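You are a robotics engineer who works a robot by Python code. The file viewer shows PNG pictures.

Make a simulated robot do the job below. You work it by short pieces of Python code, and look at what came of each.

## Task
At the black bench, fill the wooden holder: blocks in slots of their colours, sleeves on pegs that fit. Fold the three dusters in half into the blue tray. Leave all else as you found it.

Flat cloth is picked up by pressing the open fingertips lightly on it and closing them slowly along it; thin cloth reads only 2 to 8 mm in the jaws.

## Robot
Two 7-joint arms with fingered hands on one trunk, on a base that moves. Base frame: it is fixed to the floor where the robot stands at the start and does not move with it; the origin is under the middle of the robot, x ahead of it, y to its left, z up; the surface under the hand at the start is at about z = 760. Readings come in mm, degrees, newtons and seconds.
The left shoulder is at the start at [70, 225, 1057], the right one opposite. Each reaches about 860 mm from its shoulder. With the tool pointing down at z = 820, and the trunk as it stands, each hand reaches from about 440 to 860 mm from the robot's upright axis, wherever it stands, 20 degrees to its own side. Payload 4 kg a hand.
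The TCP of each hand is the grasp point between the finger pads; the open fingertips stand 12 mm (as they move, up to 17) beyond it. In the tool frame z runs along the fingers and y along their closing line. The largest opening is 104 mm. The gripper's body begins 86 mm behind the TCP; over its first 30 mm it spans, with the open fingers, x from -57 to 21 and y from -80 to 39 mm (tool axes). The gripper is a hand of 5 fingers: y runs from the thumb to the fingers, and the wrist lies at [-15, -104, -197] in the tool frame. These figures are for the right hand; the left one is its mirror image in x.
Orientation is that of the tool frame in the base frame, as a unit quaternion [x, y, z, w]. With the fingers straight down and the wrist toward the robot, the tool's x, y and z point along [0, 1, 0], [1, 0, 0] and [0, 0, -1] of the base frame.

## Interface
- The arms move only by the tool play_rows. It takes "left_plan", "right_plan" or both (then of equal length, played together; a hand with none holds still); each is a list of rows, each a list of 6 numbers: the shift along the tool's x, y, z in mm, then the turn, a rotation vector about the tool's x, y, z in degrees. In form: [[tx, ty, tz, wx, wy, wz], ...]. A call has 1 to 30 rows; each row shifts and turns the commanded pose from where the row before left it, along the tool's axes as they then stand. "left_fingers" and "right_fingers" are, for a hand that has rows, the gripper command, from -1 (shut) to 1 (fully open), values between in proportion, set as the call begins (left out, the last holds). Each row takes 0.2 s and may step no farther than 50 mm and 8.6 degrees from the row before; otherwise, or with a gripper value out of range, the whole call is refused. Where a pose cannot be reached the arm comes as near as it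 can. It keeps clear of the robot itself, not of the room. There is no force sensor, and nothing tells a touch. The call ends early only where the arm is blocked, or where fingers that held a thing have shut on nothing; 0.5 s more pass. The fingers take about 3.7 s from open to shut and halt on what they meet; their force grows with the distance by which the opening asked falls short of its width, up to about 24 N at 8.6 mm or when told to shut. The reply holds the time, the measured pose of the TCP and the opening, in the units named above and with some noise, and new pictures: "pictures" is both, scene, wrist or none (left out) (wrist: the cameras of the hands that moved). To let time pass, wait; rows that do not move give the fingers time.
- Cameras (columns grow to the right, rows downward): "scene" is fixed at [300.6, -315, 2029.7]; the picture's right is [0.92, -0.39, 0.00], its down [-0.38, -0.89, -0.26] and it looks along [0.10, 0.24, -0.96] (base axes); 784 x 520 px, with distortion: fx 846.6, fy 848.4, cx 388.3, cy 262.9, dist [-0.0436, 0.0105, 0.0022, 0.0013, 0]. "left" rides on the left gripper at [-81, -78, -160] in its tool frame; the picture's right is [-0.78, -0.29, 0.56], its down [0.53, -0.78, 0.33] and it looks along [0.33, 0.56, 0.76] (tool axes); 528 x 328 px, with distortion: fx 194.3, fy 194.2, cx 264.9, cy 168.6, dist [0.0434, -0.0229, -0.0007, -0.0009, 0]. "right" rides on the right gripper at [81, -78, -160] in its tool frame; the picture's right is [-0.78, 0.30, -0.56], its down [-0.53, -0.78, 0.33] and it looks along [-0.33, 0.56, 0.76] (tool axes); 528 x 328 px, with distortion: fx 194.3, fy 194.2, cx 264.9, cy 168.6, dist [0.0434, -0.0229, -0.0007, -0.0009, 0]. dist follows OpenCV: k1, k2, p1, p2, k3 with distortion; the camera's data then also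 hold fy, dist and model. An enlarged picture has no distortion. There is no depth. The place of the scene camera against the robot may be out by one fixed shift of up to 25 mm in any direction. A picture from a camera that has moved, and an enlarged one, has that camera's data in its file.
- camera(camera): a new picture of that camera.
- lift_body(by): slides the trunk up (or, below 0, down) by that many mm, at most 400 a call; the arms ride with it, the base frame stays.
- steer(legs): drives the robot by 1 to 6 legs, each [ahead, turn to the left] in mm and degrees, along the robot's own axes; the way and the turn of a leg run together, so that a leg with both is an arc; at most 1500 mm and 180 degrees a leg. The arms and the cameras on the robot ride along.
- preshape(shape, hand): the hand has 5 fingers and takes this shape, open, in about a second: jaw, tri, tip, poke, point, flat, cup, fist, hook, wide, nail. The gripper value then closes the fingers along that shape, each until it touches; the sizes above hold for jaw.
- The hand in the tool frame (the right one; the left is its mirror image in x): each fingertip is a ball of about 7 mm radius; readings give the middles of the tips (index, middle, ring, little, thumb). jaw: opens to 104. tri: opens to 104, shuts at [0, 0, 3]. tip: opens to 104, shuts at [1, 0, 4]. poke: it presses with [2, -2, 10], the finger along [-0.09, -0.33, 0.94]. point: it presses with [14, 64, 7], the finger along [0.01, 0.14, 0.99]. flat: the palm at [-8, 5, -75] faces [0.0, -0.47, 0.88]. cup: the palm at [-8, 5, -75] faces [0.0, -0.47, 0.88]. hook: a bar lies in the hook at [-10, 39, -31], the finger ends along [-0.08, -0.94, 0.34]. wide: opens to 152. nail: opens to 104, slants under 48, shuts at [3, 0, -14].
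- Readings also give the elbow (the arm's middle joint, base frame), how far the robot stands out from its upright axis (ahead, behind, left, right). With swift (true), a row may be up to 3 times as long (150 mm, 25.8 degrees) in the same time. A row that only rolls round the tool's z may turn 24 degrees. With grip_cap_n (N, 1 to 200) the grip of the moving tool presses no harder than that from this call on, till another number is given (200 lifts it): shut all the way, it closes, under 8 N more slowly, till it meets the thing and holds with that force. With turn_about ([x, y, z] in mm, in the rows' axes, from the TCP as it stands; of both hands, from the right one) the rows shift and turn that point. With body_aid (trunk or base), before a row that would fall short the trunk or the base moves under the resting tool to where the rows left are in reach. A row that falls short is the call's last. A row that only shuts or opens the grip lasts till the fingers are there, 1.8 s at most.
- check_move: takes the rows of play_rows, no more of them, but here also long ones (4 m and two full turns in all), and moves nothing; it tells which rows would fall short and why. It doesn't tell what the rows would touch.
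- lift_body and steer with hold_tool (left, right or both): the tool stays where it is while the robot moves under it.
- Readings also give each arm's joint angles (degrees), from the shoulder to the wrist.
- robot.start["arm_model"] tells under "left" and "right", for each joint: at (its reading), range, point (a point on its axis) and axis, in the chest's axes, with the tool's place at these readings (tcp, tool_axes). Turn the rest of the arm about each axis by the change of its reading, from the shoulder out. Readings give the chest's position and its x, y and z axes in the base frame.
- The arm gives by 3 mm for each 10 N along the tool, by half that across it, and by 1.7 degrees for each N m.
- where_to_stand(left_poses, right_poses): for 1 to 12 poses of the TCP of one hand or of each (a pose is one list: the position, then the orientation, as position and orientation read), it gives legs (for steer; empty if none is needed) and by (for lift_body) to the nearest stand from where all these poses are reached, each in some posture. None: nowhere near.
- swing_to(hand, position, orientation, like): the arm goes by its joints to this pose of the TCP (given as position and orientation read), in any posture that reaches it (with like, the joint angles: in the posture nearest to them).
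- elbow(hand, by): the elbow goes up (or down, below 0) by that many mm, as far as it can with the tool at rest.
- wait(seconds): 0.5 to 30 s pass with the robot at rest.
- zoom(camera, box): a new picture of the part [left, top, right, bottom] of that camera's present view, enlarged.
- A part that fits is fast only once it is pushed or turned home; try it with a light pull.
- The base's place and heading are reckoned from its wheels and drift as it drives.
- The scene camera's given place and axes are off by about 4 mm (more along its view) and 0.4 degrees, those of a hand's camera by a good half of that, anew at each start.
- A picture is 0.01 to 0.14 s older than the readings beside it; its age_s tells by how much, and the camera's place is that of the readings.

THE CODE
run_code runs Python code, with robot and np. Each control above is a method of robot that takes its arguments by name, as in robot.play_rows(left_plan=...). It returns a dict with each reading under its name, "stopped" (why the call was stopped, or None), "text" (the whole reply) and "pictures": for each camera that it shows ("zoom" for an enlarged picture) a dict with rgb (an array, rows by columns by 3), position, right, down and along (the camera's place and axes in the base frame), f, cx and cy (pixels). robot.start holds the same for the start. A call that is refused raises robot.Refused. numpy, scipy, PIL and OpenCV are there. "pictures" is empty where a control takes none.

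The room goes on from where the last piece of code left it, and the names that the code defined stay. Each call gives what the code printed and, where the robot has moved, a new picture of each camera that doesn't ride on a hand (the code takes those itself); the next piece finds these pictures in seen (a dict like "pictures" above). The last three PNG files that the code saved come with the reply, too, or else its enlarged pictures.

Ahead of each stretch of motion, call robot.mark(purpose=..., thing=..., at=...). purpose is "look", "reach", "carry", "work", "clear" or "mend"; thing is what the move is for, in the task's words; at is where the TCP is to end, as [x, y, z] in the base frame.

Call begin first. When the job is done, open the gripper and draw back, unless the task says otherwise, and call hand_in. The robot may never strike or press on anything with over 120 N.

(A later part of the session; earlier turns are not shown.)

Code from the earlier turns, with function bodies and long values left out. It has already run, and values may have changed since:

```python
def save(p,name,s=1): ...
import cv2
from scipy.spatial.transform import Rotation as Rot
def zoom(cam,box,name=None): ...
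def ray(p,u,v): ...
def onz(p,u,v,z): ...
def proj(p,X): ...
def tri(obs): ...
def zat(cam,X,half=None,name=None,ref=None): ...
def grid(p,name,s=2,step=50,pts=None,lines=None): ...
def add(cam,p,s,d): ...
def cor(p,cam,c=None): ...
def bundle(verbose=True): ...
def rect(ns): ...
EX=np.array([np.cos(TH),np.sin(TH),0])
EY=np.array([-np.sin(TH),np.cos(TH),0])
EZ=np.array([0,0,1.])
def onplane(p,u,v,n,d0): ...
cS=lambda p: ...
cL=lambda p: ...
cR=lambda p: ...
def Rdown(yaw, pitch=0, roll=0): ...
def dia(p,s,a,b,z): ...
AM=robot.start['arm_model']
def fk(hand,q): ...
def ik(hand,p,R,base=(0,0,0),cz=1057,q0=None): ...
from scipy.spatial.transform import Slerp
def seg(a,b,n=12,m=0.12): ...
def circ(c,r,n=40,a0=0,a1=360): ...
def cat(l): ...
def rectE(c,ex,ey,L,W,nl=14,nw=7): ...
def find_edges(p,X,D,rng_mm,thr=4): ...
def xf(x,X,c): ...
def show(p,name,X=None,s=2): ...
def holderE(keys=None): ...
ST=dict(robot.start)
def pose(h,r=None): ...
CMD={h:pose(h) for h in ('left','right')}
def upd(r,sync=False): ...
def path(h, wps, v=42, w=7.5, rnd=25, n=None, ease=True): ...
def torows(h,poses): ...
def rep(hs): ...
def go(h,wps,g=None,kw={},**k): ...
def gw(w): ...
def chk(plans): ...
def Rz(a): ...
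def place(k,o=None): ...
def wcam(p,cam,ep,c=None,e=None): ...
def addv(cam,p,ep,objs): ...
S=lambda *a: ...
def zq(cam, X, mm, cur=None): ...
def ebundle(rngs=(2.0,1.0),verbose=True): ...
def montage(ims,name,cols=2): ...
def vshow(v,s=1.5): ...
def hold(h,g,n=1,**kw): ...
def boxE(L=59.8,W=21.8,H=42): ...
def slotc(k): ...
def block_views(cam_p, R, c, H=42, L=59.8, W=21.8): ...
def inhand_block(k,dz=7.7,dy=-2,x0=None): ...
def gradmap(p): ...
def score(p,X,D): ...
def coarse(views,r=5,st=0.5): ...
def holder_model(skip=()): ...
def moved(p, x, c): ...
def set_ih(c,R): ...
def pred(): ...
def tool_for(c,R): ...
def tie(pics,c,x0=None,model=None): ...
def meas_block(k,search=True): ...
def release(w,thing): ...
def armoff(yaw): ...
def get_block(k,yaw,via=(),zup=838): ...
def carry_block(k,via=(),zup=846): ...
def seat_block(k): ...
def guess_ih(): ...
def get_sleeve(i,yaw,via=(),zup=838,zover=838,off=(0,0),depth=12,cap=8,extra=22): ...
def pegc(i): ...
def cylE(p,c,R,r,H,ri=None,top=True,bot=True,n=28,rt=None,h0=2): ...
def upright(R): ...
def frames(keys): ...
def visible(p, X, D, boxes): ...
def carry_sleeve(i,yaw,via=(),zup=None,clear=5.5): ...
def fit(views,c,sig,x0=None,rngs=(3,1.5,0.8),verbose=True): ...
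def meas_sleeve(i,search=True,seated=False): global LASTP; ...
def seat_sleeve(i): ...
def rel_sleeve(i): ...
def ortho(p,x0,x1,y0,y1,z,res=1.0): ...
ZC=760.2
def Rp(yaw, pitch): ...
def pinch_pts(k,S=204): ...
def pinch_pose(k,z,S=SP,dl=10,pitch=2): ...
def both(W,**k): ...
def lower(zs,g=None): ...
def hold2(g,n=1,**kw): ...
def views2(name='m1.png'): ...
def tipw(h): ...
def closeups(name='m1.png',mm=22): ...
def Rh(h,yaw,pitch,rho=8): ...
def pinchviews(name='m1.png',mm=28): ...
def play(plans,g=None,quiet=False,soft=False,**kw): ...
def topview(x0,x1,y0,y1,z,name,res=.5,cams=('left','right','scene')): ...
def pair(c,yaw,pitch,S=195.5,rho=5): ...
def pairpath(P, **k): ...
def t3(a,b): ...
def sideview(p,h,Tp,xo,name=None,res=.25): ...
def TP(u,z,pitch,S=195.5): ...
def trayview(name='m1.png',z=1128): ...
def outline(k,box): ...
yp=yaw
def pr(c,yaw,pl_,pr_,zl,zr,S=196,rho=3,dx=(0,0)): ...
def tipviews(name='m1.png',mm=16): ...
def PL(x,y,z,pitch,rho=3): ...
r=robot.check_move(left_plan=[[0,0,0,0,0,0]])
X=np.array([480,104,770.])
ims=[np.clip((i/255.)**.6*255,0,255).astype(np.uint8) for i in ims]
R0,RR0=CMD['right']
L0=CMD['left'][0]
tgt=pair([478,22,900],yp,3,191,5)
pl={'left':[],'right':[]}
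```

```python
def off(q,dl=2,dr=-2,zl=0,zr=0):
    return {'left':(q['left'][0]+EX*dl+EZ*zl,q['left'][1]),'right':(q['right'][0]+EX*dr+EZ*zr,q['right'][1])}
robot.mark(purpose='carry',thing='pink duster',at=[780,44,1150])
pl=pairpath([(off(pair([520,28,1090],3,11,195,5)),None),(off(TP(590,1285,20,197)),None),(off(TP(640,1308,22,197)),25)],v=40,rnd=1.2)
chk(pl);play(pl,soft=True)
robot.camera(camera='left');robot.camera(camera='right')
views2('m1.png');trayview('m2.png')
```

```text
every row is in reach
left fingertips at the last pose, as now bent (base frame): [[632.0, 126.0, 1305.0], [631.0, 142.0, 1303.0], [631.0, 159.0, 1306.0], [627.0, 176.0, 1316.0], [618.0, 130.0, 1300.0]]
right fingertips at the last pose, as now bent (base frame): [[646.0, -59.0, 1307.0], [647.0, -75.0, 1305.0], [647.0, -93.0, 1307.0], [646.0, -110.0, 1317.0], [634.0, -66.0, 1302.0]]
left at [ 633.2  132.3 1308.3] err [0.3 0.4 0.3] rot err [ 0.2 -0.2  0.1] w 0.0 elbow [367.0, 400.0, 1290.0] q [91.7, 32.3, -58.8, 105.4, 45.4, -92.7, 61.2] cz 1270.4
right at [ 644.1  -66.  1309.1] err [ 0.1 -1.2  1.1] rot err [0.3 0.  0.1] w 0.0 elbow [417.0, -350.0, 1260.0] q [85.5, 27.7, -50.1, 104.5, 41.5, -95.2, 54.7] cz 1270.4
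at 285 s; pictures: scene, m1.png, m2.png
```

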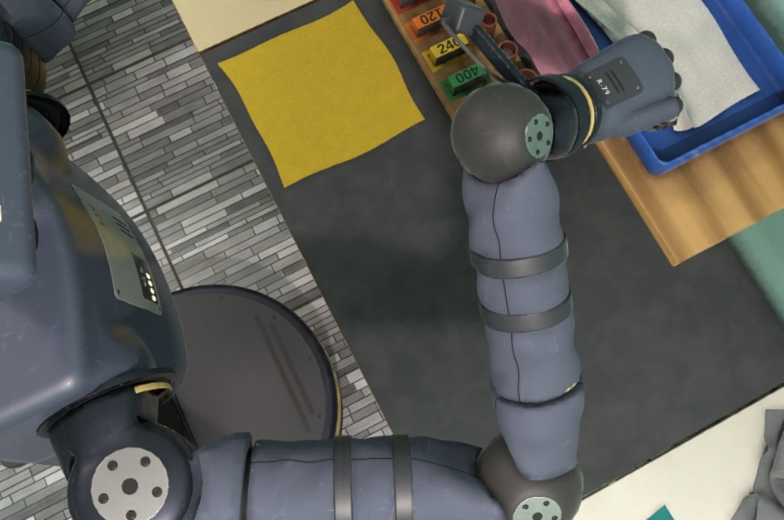

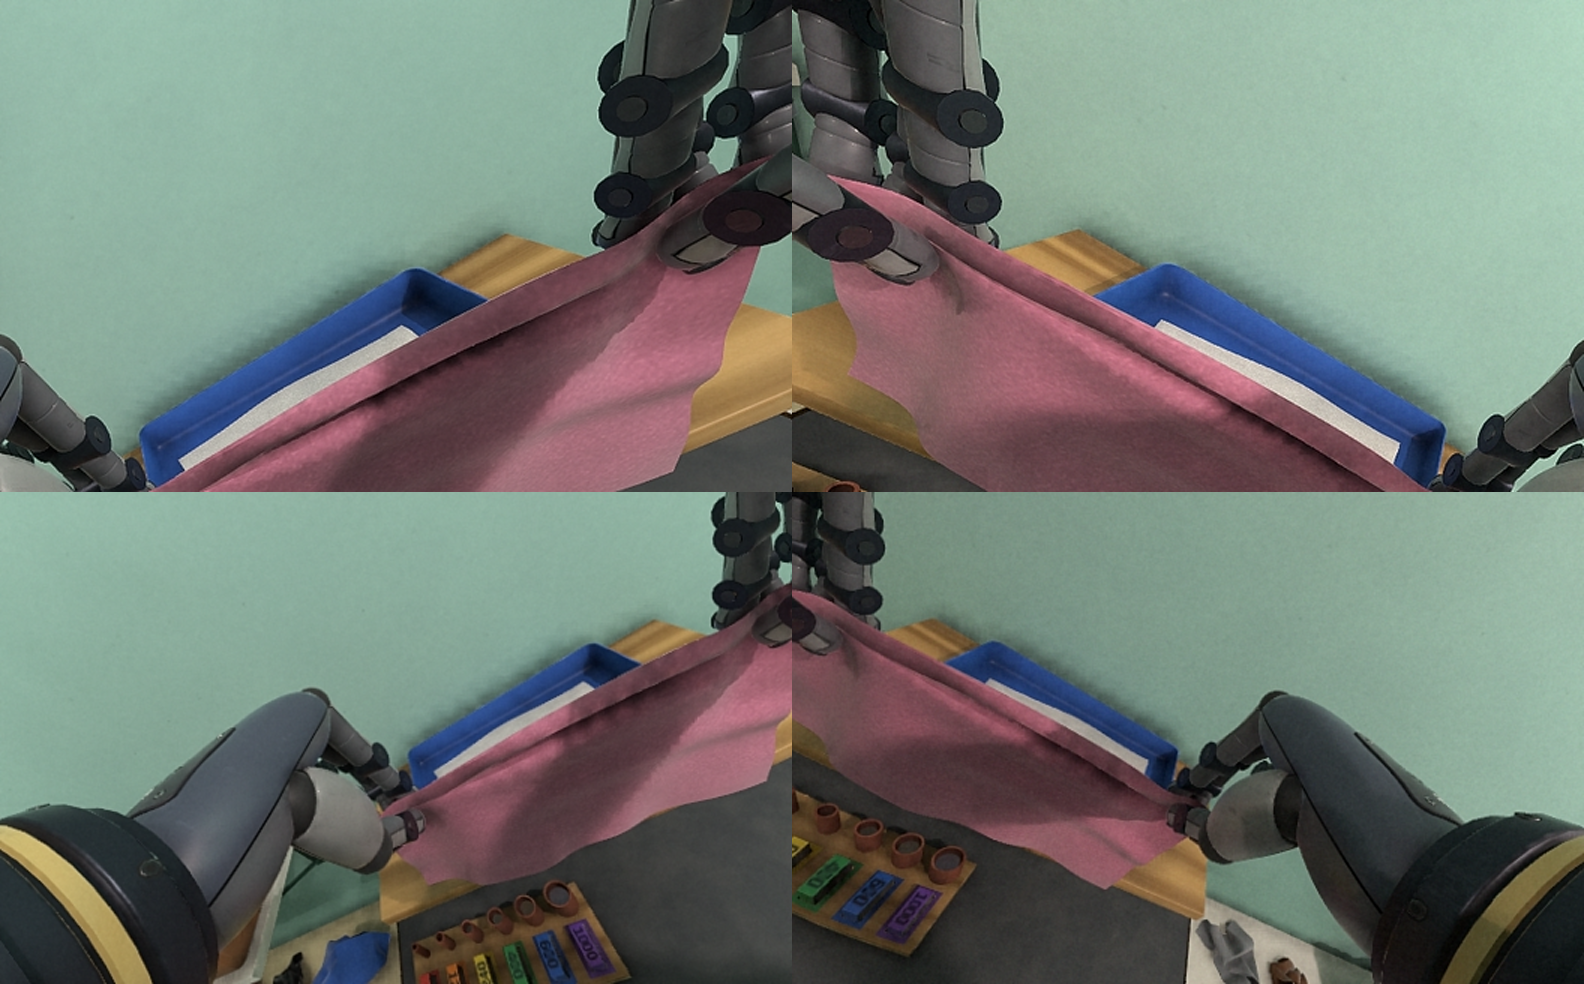

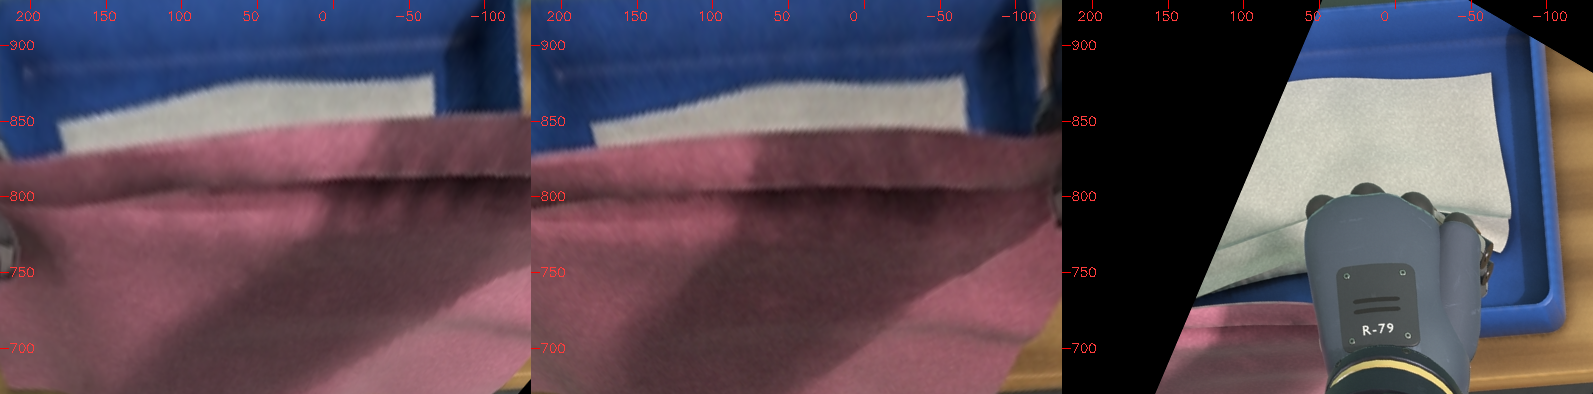

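```python
cl=cL(robot.camera(camera='left')['pictures']['left']);cr=cR(robot.camera(camera='right')['pictures']['right'])
r=robot.check_move(left_plan=[[0,0,0,0,0,0]],right_plan=[[0,0,0,0,0,0]]);print(r['text'][:500])
montage([show(cl,None,None,3)[250:900,600:1584],show(cr,None,None,3)[250:900,0:984]],'m1.png',1)
```

```text
every row is in reach
left fingertips at the last pose, as now bent (base frame): [[632.0, 126.0, 1305.0], [632.0, 142.0, 1303.0], [631.0, 159.0, 1306.0], [627.0, 176.0, 1316.0], [618.0, 130.0, 1300.0]]
right fingertips at the last pose, as now bent (base frame): [[646.0, -59.0, 1307.0], [647.0, -75.0, 1305.0], [647.0, -93.0, 1307.0], [646.0, -110.0, 1317.0], [634.0, -66.0, 1302.0]]
at 285 s; pictures: scene, m1.png
```

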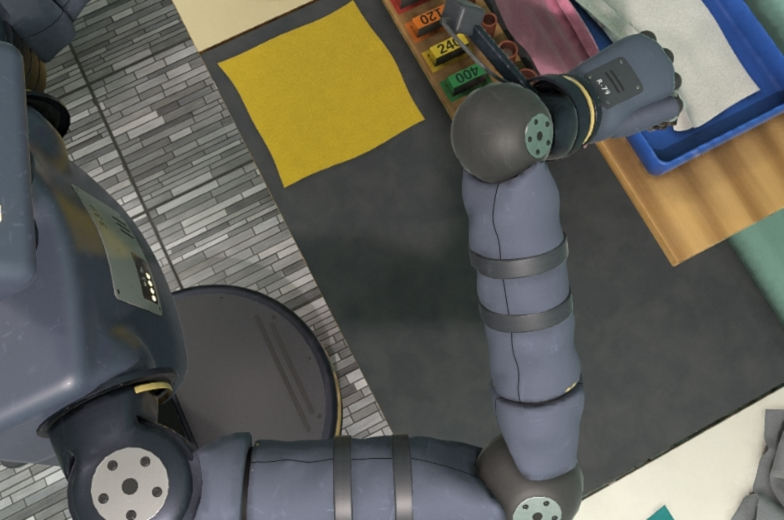

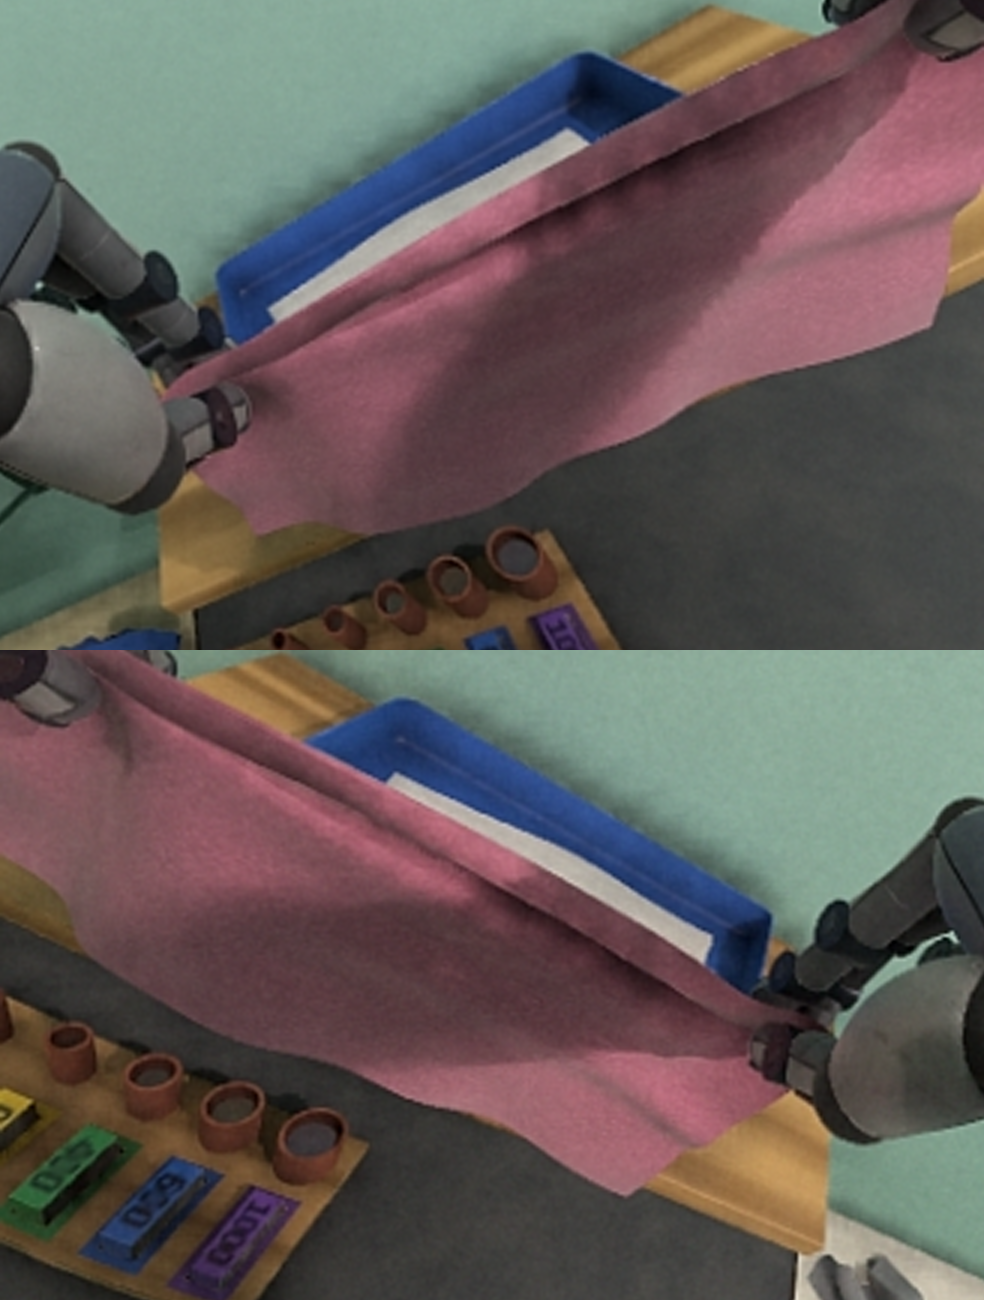

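```python
print('right corner',tri([(cl,510,191.7),(cr,208.7,265)]))
zr=cR(zoom('right',[0,0,313,200]))
print('left corner',tri([(cl,285.3,261.3),(zr,(850-792)/1.5,371/1.5)]))
print(pose('left')[0],pose('right')[0])
for a in[(862,1284,29),(880,1256,29),(877,1238,28),(778,1151,16)]: print(a,[TP(*a)[h][0].round() for h in('left','right')])
```

```text
right corner (array([ 635.7,  -70.3, 1181.3]), [0.3, 0.3])
left corner (array([ 634.4,  176.6, 1199.8]), [0.6, 0.6])
[ 633.2  132.3 1308.3] [ 644.1  -66.  1309.1]
(862, 1284, 29) [array([ 852.,  148., 1284.]), array([ 867.,  -47., 1284.])]
(880, 1256, 29) [array([ 870.,  149., 1256.]), array([ 885.,  -45., 1256.])]
(877, 1238, 28) [array([ 867.,  149., 1238.]), array([ 882.,  -46., 1238.])]
(778, 1151, 16) [array([ 769.,  142., 1151.]), array([ 784.,  -53., 1151.])]
at 285 s; pictures: 848_zoom.png
```

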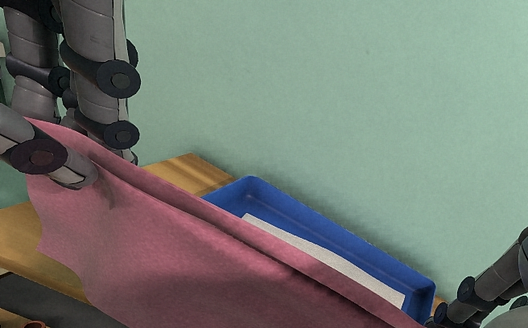

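```python
def TQ(u,z,pitch,S=196,zr=0,dy=-3):
    q=off(TP(u,z,pitch,S),zr=zr);return {h:(q[h][0]+EY*dy,q[h][1]) for h in q}
pl=pairpath([(TQ(790,1308,26,197),None),(TQ(862,1290,29,197,3),25),(TQ(879,1262,29,197,6),14)],v=34)
chk(pl);play(pl,soft=True)
robot.camera(camera='left');robot.camera(camera='right')
views2('m1.png')
```

```text
every row is in reach
left fingertips at the last pose, as now bent (base frame): [[871.0, 142.0, 1259.0], [871.0, 157.0, 1257.0], [870.0, 175.0, 1260.0], [865.0, 191.0, 1270.0], [857.0, 146.0, 1252.0]]
right fingertips at the last pose, as now bent (base frame): [[885.0, -43.0, 1267.0], [886.0, -59.0, 1265.0], [885.0, -78.0, 1267.0], [883.0, -95.0, 1277.0], [874.0, -50.0, 1261.0]]
left at [ 871.2  147.2 1261.7] err [-0.2 -0.1 -0.3] rot err [ 0.  -0.4 -0.1] w 0.0 elbow [412.0, 286.0, 1286.0] q [91.1, 11.0, -63.8, 44.5, 37.7, -50.4, 39.5] cz 1271.2
right at [ 882.1  -51.  1269.3] err [-0.5 -1.6  1.3] rot err [0.4 0.1 0. ] w 0.0 elbow [441.0, -232.0, 1280.0] q [89.5, 6.8, -53.5, 40.9, 34.5, -50.9, 31.5] cz 1271.2
at 288 s; pictures: scene, m1.png
```

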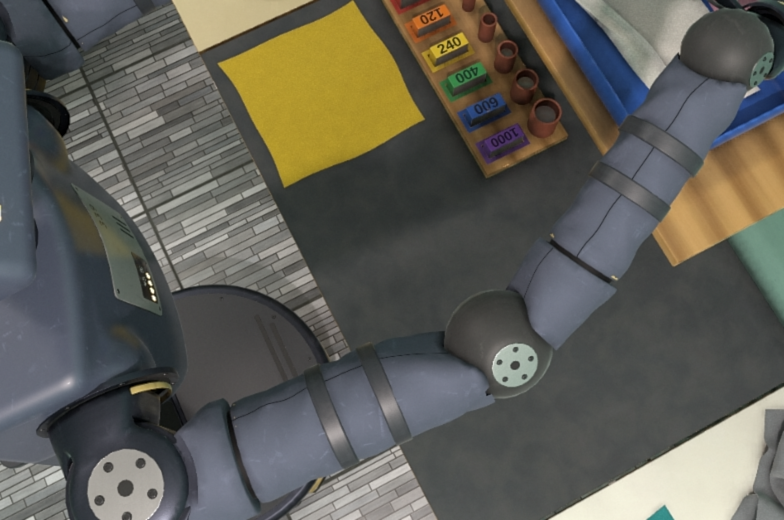

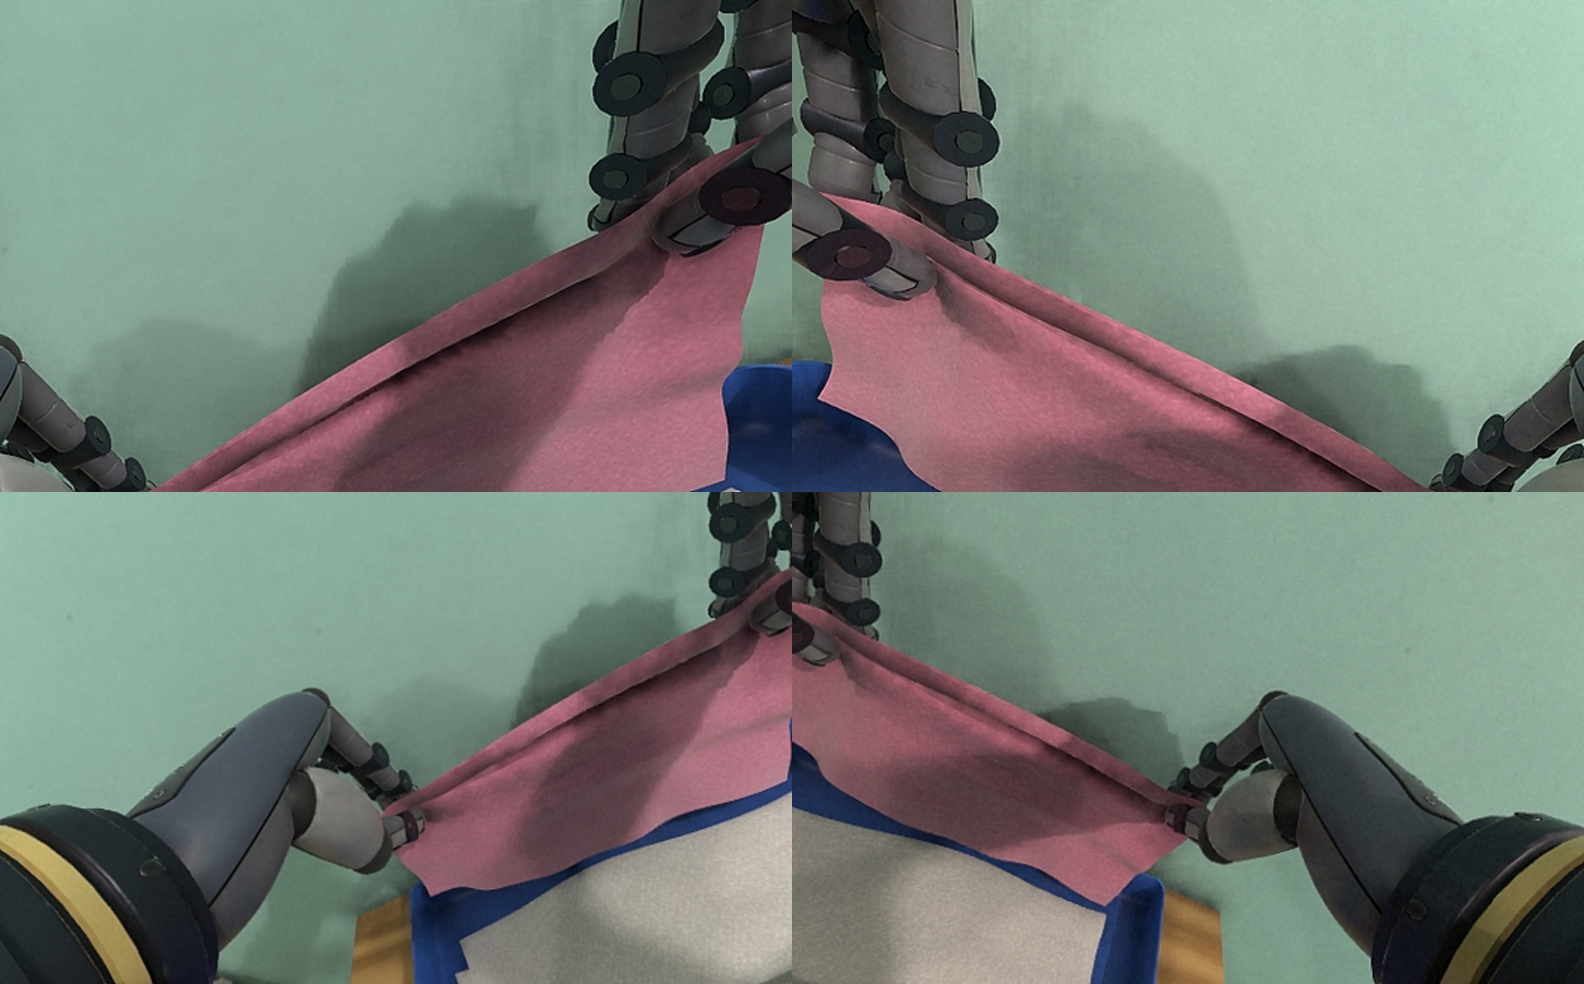

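```python
pl=pairpath([(TQ(876,1242,28,197,5),10),(TQ(776,1150,16,193,0),13)],rnd=.6)
play(pl,soft=True)
robot.camera(camera='left');robot.camera(camera='right')
views2('m1.png');trayview('m2.png',1133)
```

```text
left at [ 768.7  138.4 1150. ] err [-0.2  1.   0. ] rot err [ 0.1 -0.2 -0.2] w 0.0 elbow [387.0, 356.0, 1223.0] q [79.6, 23.8, -65.5, 75.9, 37.9, -67.9, 52.0] cz 1271.3
right at [ 779.5  -56.  1150.6] err [-0.2 -0.6  0.6] rot err [ 0.   0.1 -0. ] w 0.0 elbow [423.0, -306.0, 1200.0] q [75.0, 19.9, -56.5, 74.5, 34.5, -69.6, 44.9] cz 1271.3
at 292 s; pictures: scene, m1.png, m2.png
```

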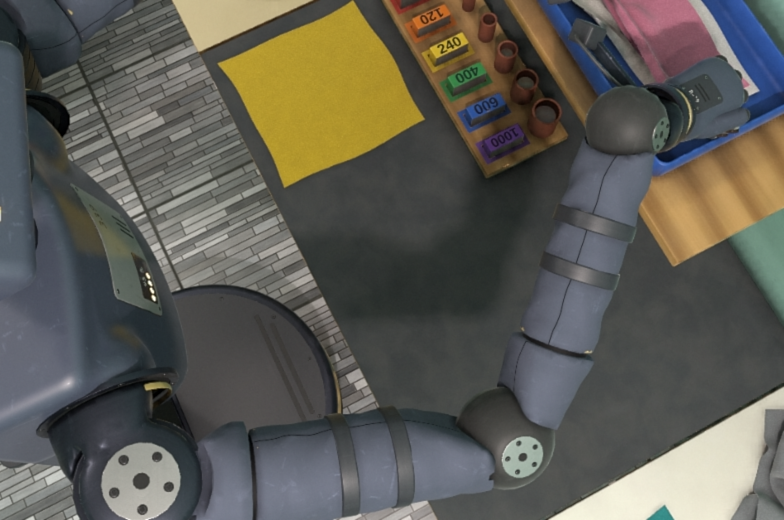

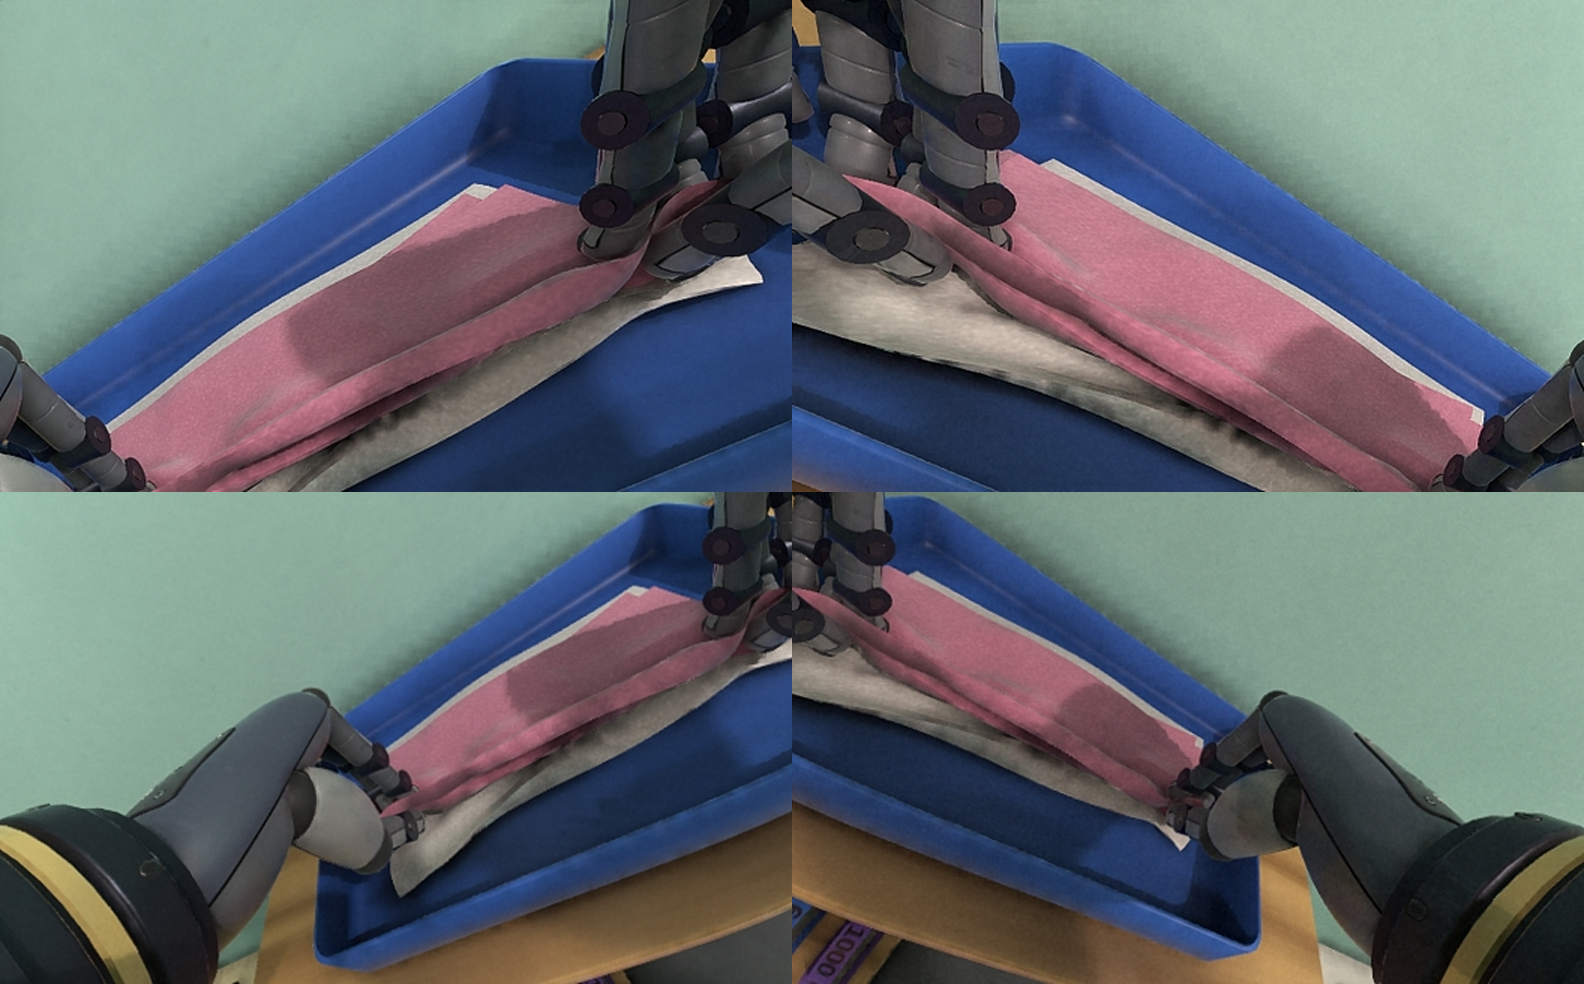

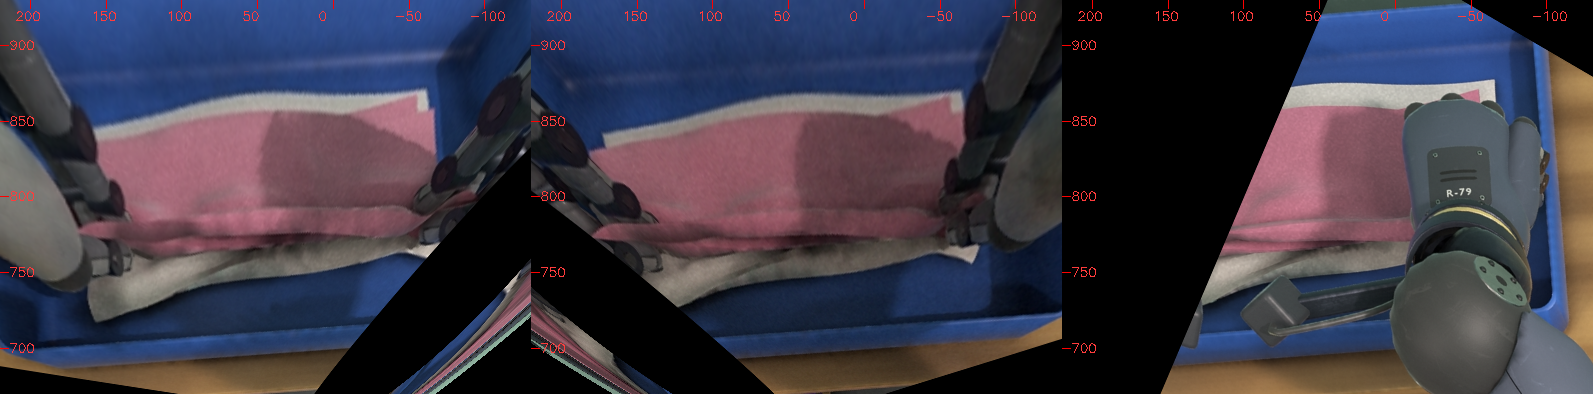

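```python
robot.mark(purpose='clear',thing='pink duster',at=[715,40,1225])
seq=[TQ(776-d,1150+e,16-e*.8,193) for d,e in((1,.5),(3,1),(6,1.5),(10,2),(14,3),(18,4),(22,5))]
play({h:[s[h] for s in seq] for h in('left','right')},gw(27),soft=True)
views2('m1.png');trayview('m2.png',1135)
```

```text
left at [ 746.7  135.7 1155. ] err [-0.3  0.   0. ] rot err [ 0.2 -0.3 -0.1] w 28.7 elbow [386.0, 360.0, 1228.0] q [80.3, 24.5, -64.5, 78.7, 41.5, -73.3, 51.8] cz 1271.3
right at [ 757.8  -57.8 1156.4] err [ 0.  -0.8  1.4] rot err [ 0.4 -0.3 -0.1] w 28.3 elbow [422.0, -311.0, 1203.0] q [75.5, 20.8, -55.5, 77.6, 37.6, -75.2, 45.0] cz 1271.3
at 294 s; pictures: scene, m1.png, m2.png
```

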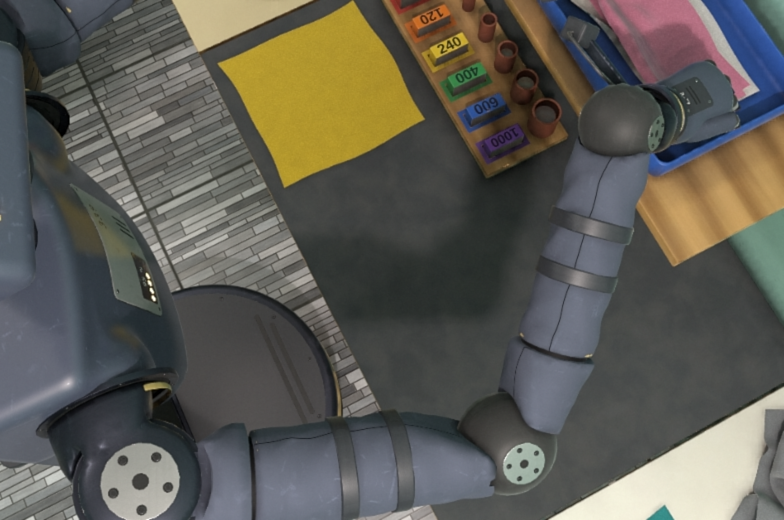

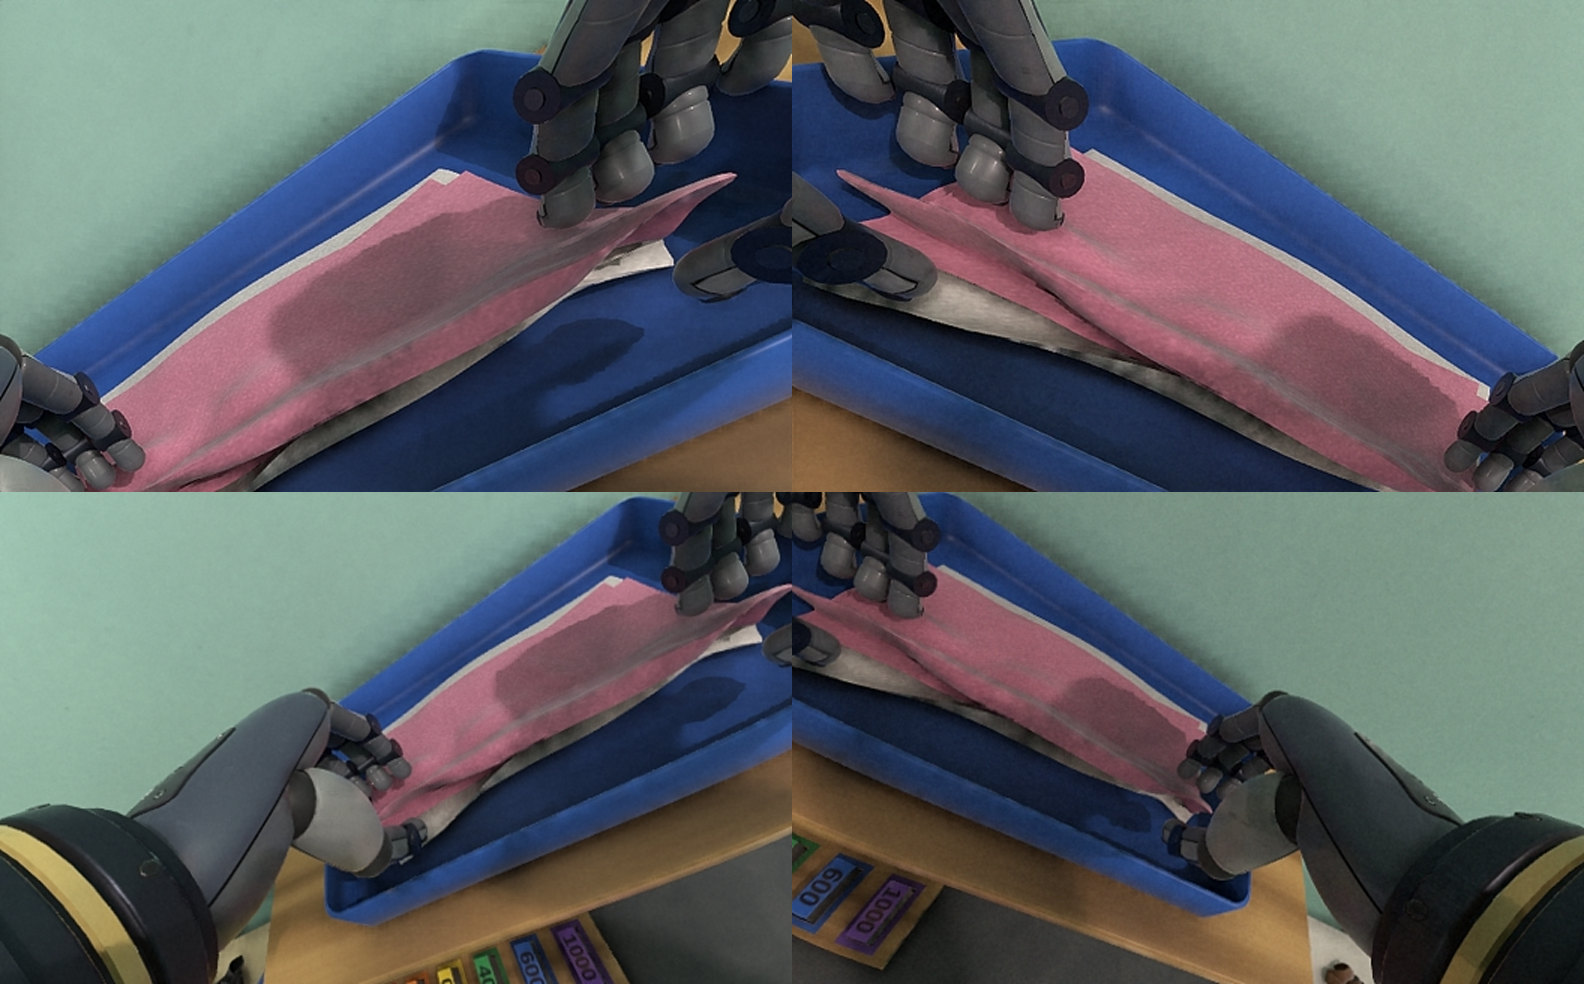

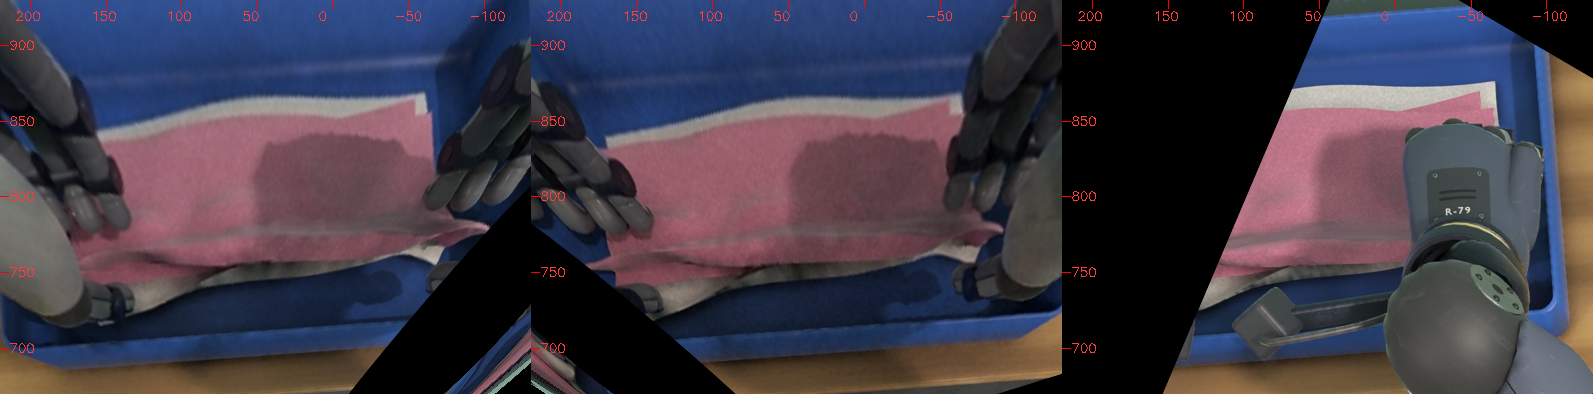

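```python
ims=[]
for c,X in(('right',[752,130,1140]),('left',[775,-50,1140]),('left',[755,60,1138]),('right',[765,20,1138])):
    ims.append(show(zq(c,np.array(X,float),42),None,None,1.5))
montage([np.clip((i/255.)**.8*255,0,255).astype(np.uint8) for i in ims],'m1.png')
for h in('left','right'): print(tipw(h).round(1))
print(AM['left']['range'])
```

```text
[[ 767.2  131.4 1155.7]
 [ 767.3  147.8 1154.7]
 [ 765.6  165.2 1156.9]
 [ 764.3  179.7 1168.3]
 [ 726.5  133.9 1146.8]]
[[ 777.4  -49.3 1157.9]
 [ 779.5  -66.5 1155.6]
 [ 781.5  -84.4 1158.6]
 [ 781.8  -99.  1169.5]
 [ 737.4  -59.5 1148.2]]
[[-66.0, 170.0], [-23.0, 147.0], [-147.0, 147.0], [2.0, 144.0], [-164.0, 164.0], [-115.0, 115.0], [-172.0, 172.0]]
at 294 s; pictures: m1.png
```

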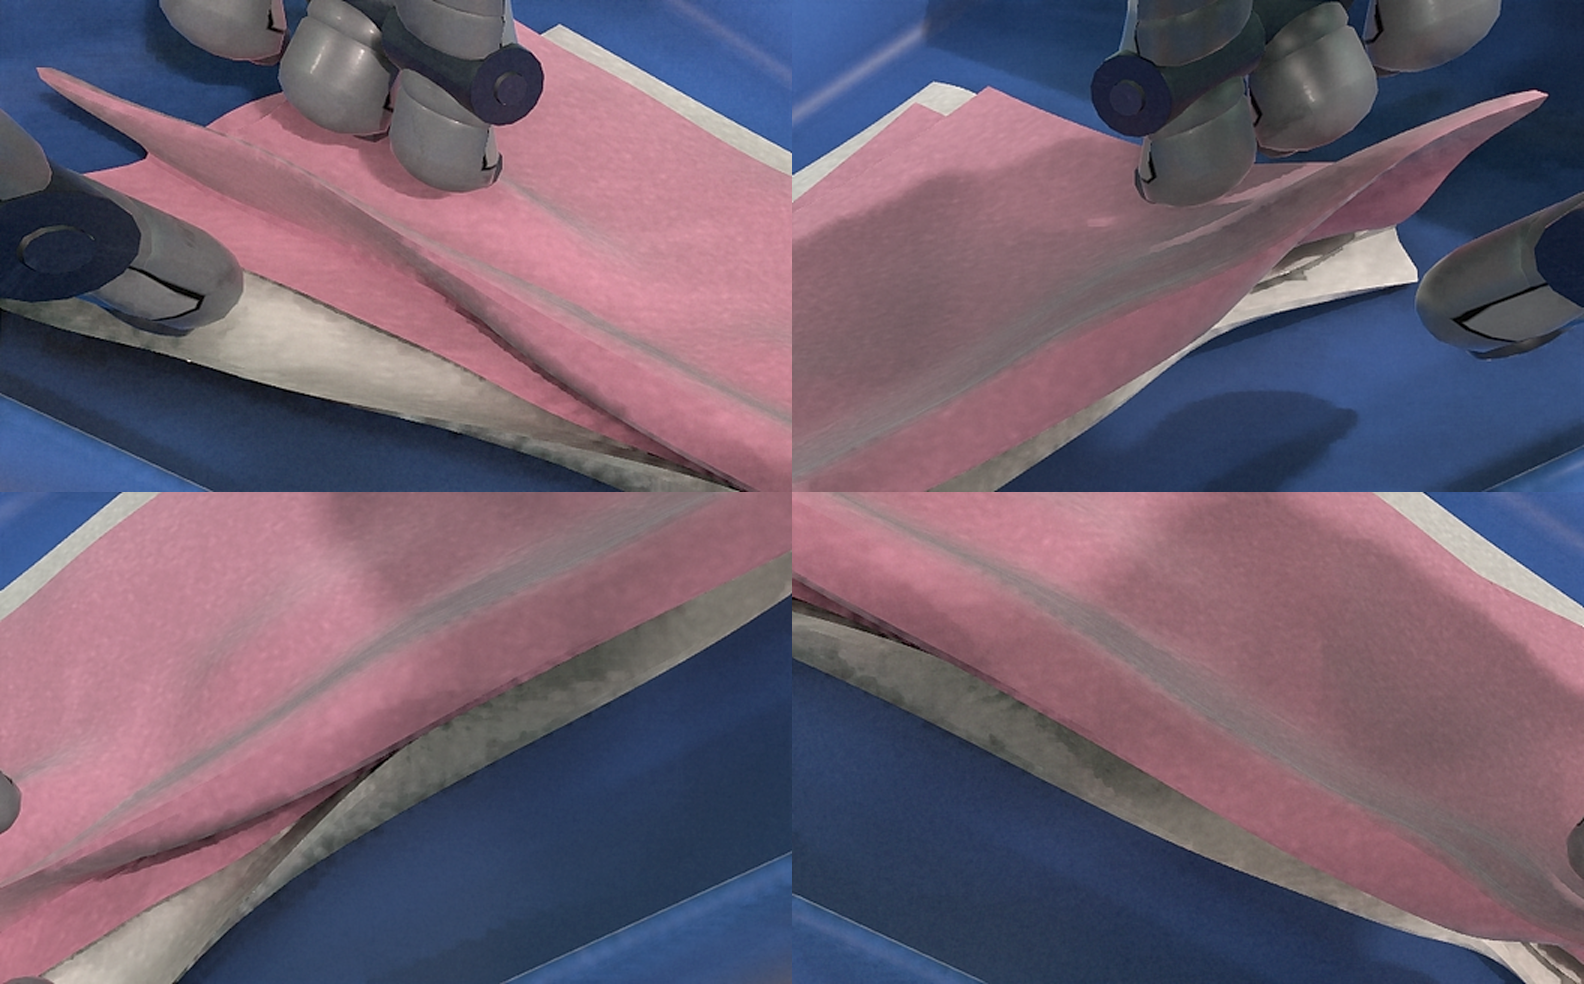

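```python
from scipy import ndimage as ndi
def bigortho(c,x0,x1,y0,y1,zc,cur=None):
    ref=robot.camera(camera=c)['pictures'][c]
    q=proj(ref,[[x,y,z] for x in(x0,x1) for y in(y0,y1) for z in zc]);b=[max(0,q[:,0].min()),max(0,q[:,1].min()),min(528,q[:,0].max()),min(328,q[:,1].max())]
    ps=[cor(zoom(c,[int(a) for a in b]),c) for _ in range(3)];p=dict(ps[0]);p['rgb']=np.mean([a['rgb'].astype(np.float32) for a in ps],0);return p
def sweep(x0,x1,y0,y1,z0,z1,res=.5,sig=(4,12)):
    P={c:bigortho(c,x0,x1,y0,y1,(z0,z1)) for c in('left','right')};zs=np.arange(z0,z1,.75);S=[]
    for z in zs:
        I=[]
        for c in P:
            g=np.log(ortho(P[c],x0,x1,y0,y1,z,res)[0].mean(2)+5);g=ndi.gaussian_filter(g,.8)-ndi.gaussian_filter(g,4);I.append(g/np.sqrt(ndi.gaussian_filter(g*g,4)+1e-6))
        f=lambda a:ndi.gaussian_filter(a,sig);S.append(f(I[0]*I[1])/np.sqrt(f(I[0]**2)*f(I[1]**2)+1e-9))
    S=np.array(S);return zs,S,np.arange(x1,x0,-res),np.arange(y1,y0,-res)
rows=[]
for yc in(-15,25,65,100):
    zs,S,xs,ys=sweep(720,890,yc-16,yc+16,1118,1175,sig=(3,14))
    A=S[:,:,len(ys)//2][::-1,::-1];im=cv2.resize((np.clip(A,0,1)**2*255).astype(np.uint8),(170*6,57*6),interpolation=cv2.INTER_LINEAR);im=cv2.cvtColor(im,cv2.COLOR_GRAY2RGB)
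    for x in range(730,890,20): cv2.putText(im,str(x),((x-720)*6-12,335),0,.45,(255,200,0),1);cv2.line(im,((x-720)*6,318),((x-720)*6,324),(255,200,0),1)
    for z in range(1130,1175,10): cv2.putText(im,str(z),(0,(1175-z)*6+4),0,.45,(255,200,0),1)
    cv2.putText(im,'y=%d'%yc,(900,20),0,.6,(0,255,0),1);rows.append(cv2.resize(im,None,fx=.85,fy=.85))
montage(rows,'m1.png')
```

```text
at 294 s; pictures: m1.png
```

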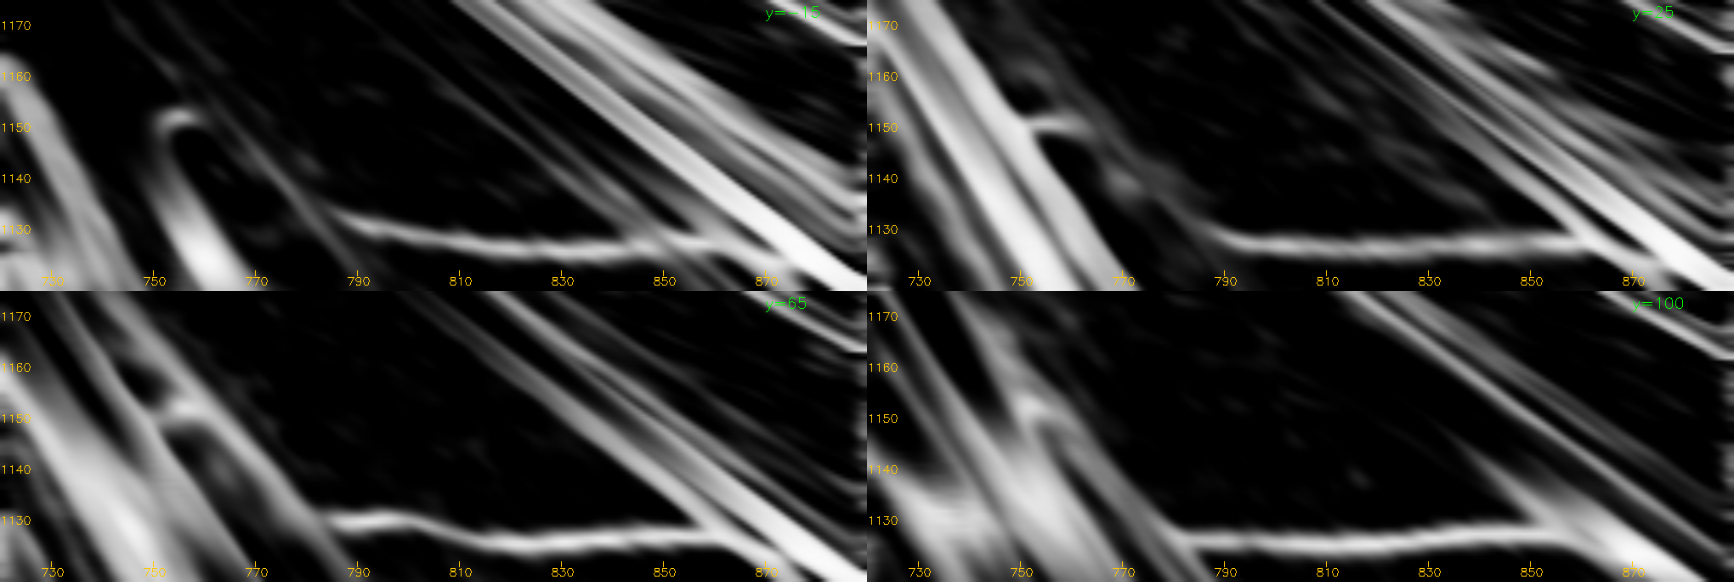

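```python
m,u,yy=pinch_pts('yellow');cy=m+np.array([0.5,-7.4,0]);print(cy,yy)
P=[(TQ(748,1180,12,194),12),(TQ(712,1225,12,196),28),(pair([585,62,1215],4.5,10,197,4),None),(pair([505,215,1050],5,5,197,3.5),None),(pair([cy[0]+4,cy[1]-3,870],yy,1.5,197,3),None),(pair([cy[0],cy[1],779],yy,1.,197,2.8),22)]
pl=pairpath(P,v=42,rnd=1.2);print(len(pl['left']));chk(pl)
b=(26.5,-3.5,2.8)
for h in('left','right'):
    e,q,pts=ik(h,*pl[h][-1],base=b,cz=1271,q0=ST[h+'_joint angles']);print(h,e,q.round(),pts.round()[[0,3,5]])
print([np.round(a[0]) for a in pl['right']])
```

```text
[450.5 314.5 760.2] 4.948459324981385
25
every row is in reach
left fingertips at the last pose, as now bent (base frame): [[463.0, 409.0, 775.0], [462.0, 426.0, 774.0], [461.0, 443.0, 778.0], [461.0, 457.0, 789.0], [421.0, 411.0, 775.0]]
right fingertips at the last pose, as now bent (base frame): [[479.0, 225.0, 778.0], [480.0, 208.0, 777.0], [482.0, 191.0, 780.0], [486.0, 177.0, 791.0], [437.0, 216.0, 778.0]]
left 0.0 [ 30.  74. -77. 101.  10. -26.  81.] [[  89.  155. 1271.]
 [ 128.  539. 1179.]
 [ 332.  428.  973.]]
right 0.0 [ 39. -13. -86.  65.   0. -75.  86.] [[ 104. -155. 1271.]
 [ 303. -119. 1026.]
 [ 354.  183.  973.]]
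[array([ 757.,  -57., 1159.]), array([ 755.,  -57., 1167.]), array([ 749.,  -58., 1181.]), array([ 737.,  -60., 1198.]), array([ 717.,  -59., 1213.]), array([ 689.,  -56., 1221.]), array([ 653.,  -49., 1220.]), array([ 618.,  -39., 1214.]), array([ 591.,  -22., 1199.]), array([ 574.,    1., 1175.]), array([ 560.,   26., 1148.]), array([ 547.,   52., 1120.]), array([ 534.,   78., 1092.]), array([ 521.,  103., 1063.]), array([ 509.,  125., 1032.]), array([499., 144., 999.]), array([489., 163., 964.]), array([480., 181., 930.]), array([471., 198., 896.]), array([465., 209., 867.]), array([462., 214., 843.]), array([461., 215., 822.]), array([460., 216., 801.]), array([459., 216., 786.]), array([459., 216., 779.])]
at 294 s; pictures: scene
```

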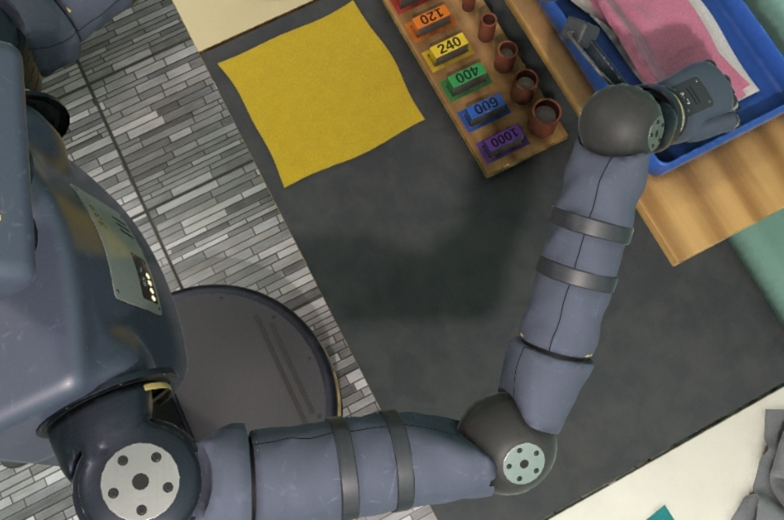

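```python
robot.mark(purpose='reach',thing='yellow duster',at=[float(cy[0]),float(cy[1]),771])
P[0]=(TQ(755,1184,12,194),14);P[1]=(TQ(715,1226,12,196),28)
pl=pairpath(P,v=42,rnd=1.2);play(pl,gw(85),soft=True)
for h in('left','right'): print(tipw(h).round(1))
robot.camera(camera='left')
views2('m1.png');topview(300,600,170,470,ZC,'m2.png',.6)
show(zoom('scene',[500,0,784,188]),'m3.png',None,1.6);
```

```text
left at [442.1 413.1 777.9] err [ 0.1  0.5 -1.1] rot err [ 0.  -0.2 -0.1] w 84.2 elbow [126.0, 539.0, 1177.0] q [26.5, 74.2, -73.4, 101.5, 9.8, -26.4, 80.0] cz 1271.1
right at [459.5 217.8 780.2] err [0.5 1.4 1.2] rot err [ 0.2 -0.2 -0. ] w 84.7 elbow [326.0, -118.0, 1044.0] q [44.3, -13.4, -93.8, 65.5, 7.0, -74.9, 92.5] cz 1271.1
[[493.1 411.  775.8]
 [490.1 428.3 774.3]
 [488.7 445.4 777.8]
 [488.2 459.3 791.1]
 [391.  407.9 773.9]]
[[507.9 227.7 777.1]
 [509.3 211.2 776.4]
 [511.1 193.7 779.1]
 [509.4 179.9 792.8]
 [408.9 214.  776.6]]
at 299 s; pictures: scene, m1.png, m2.png, m3.png
```

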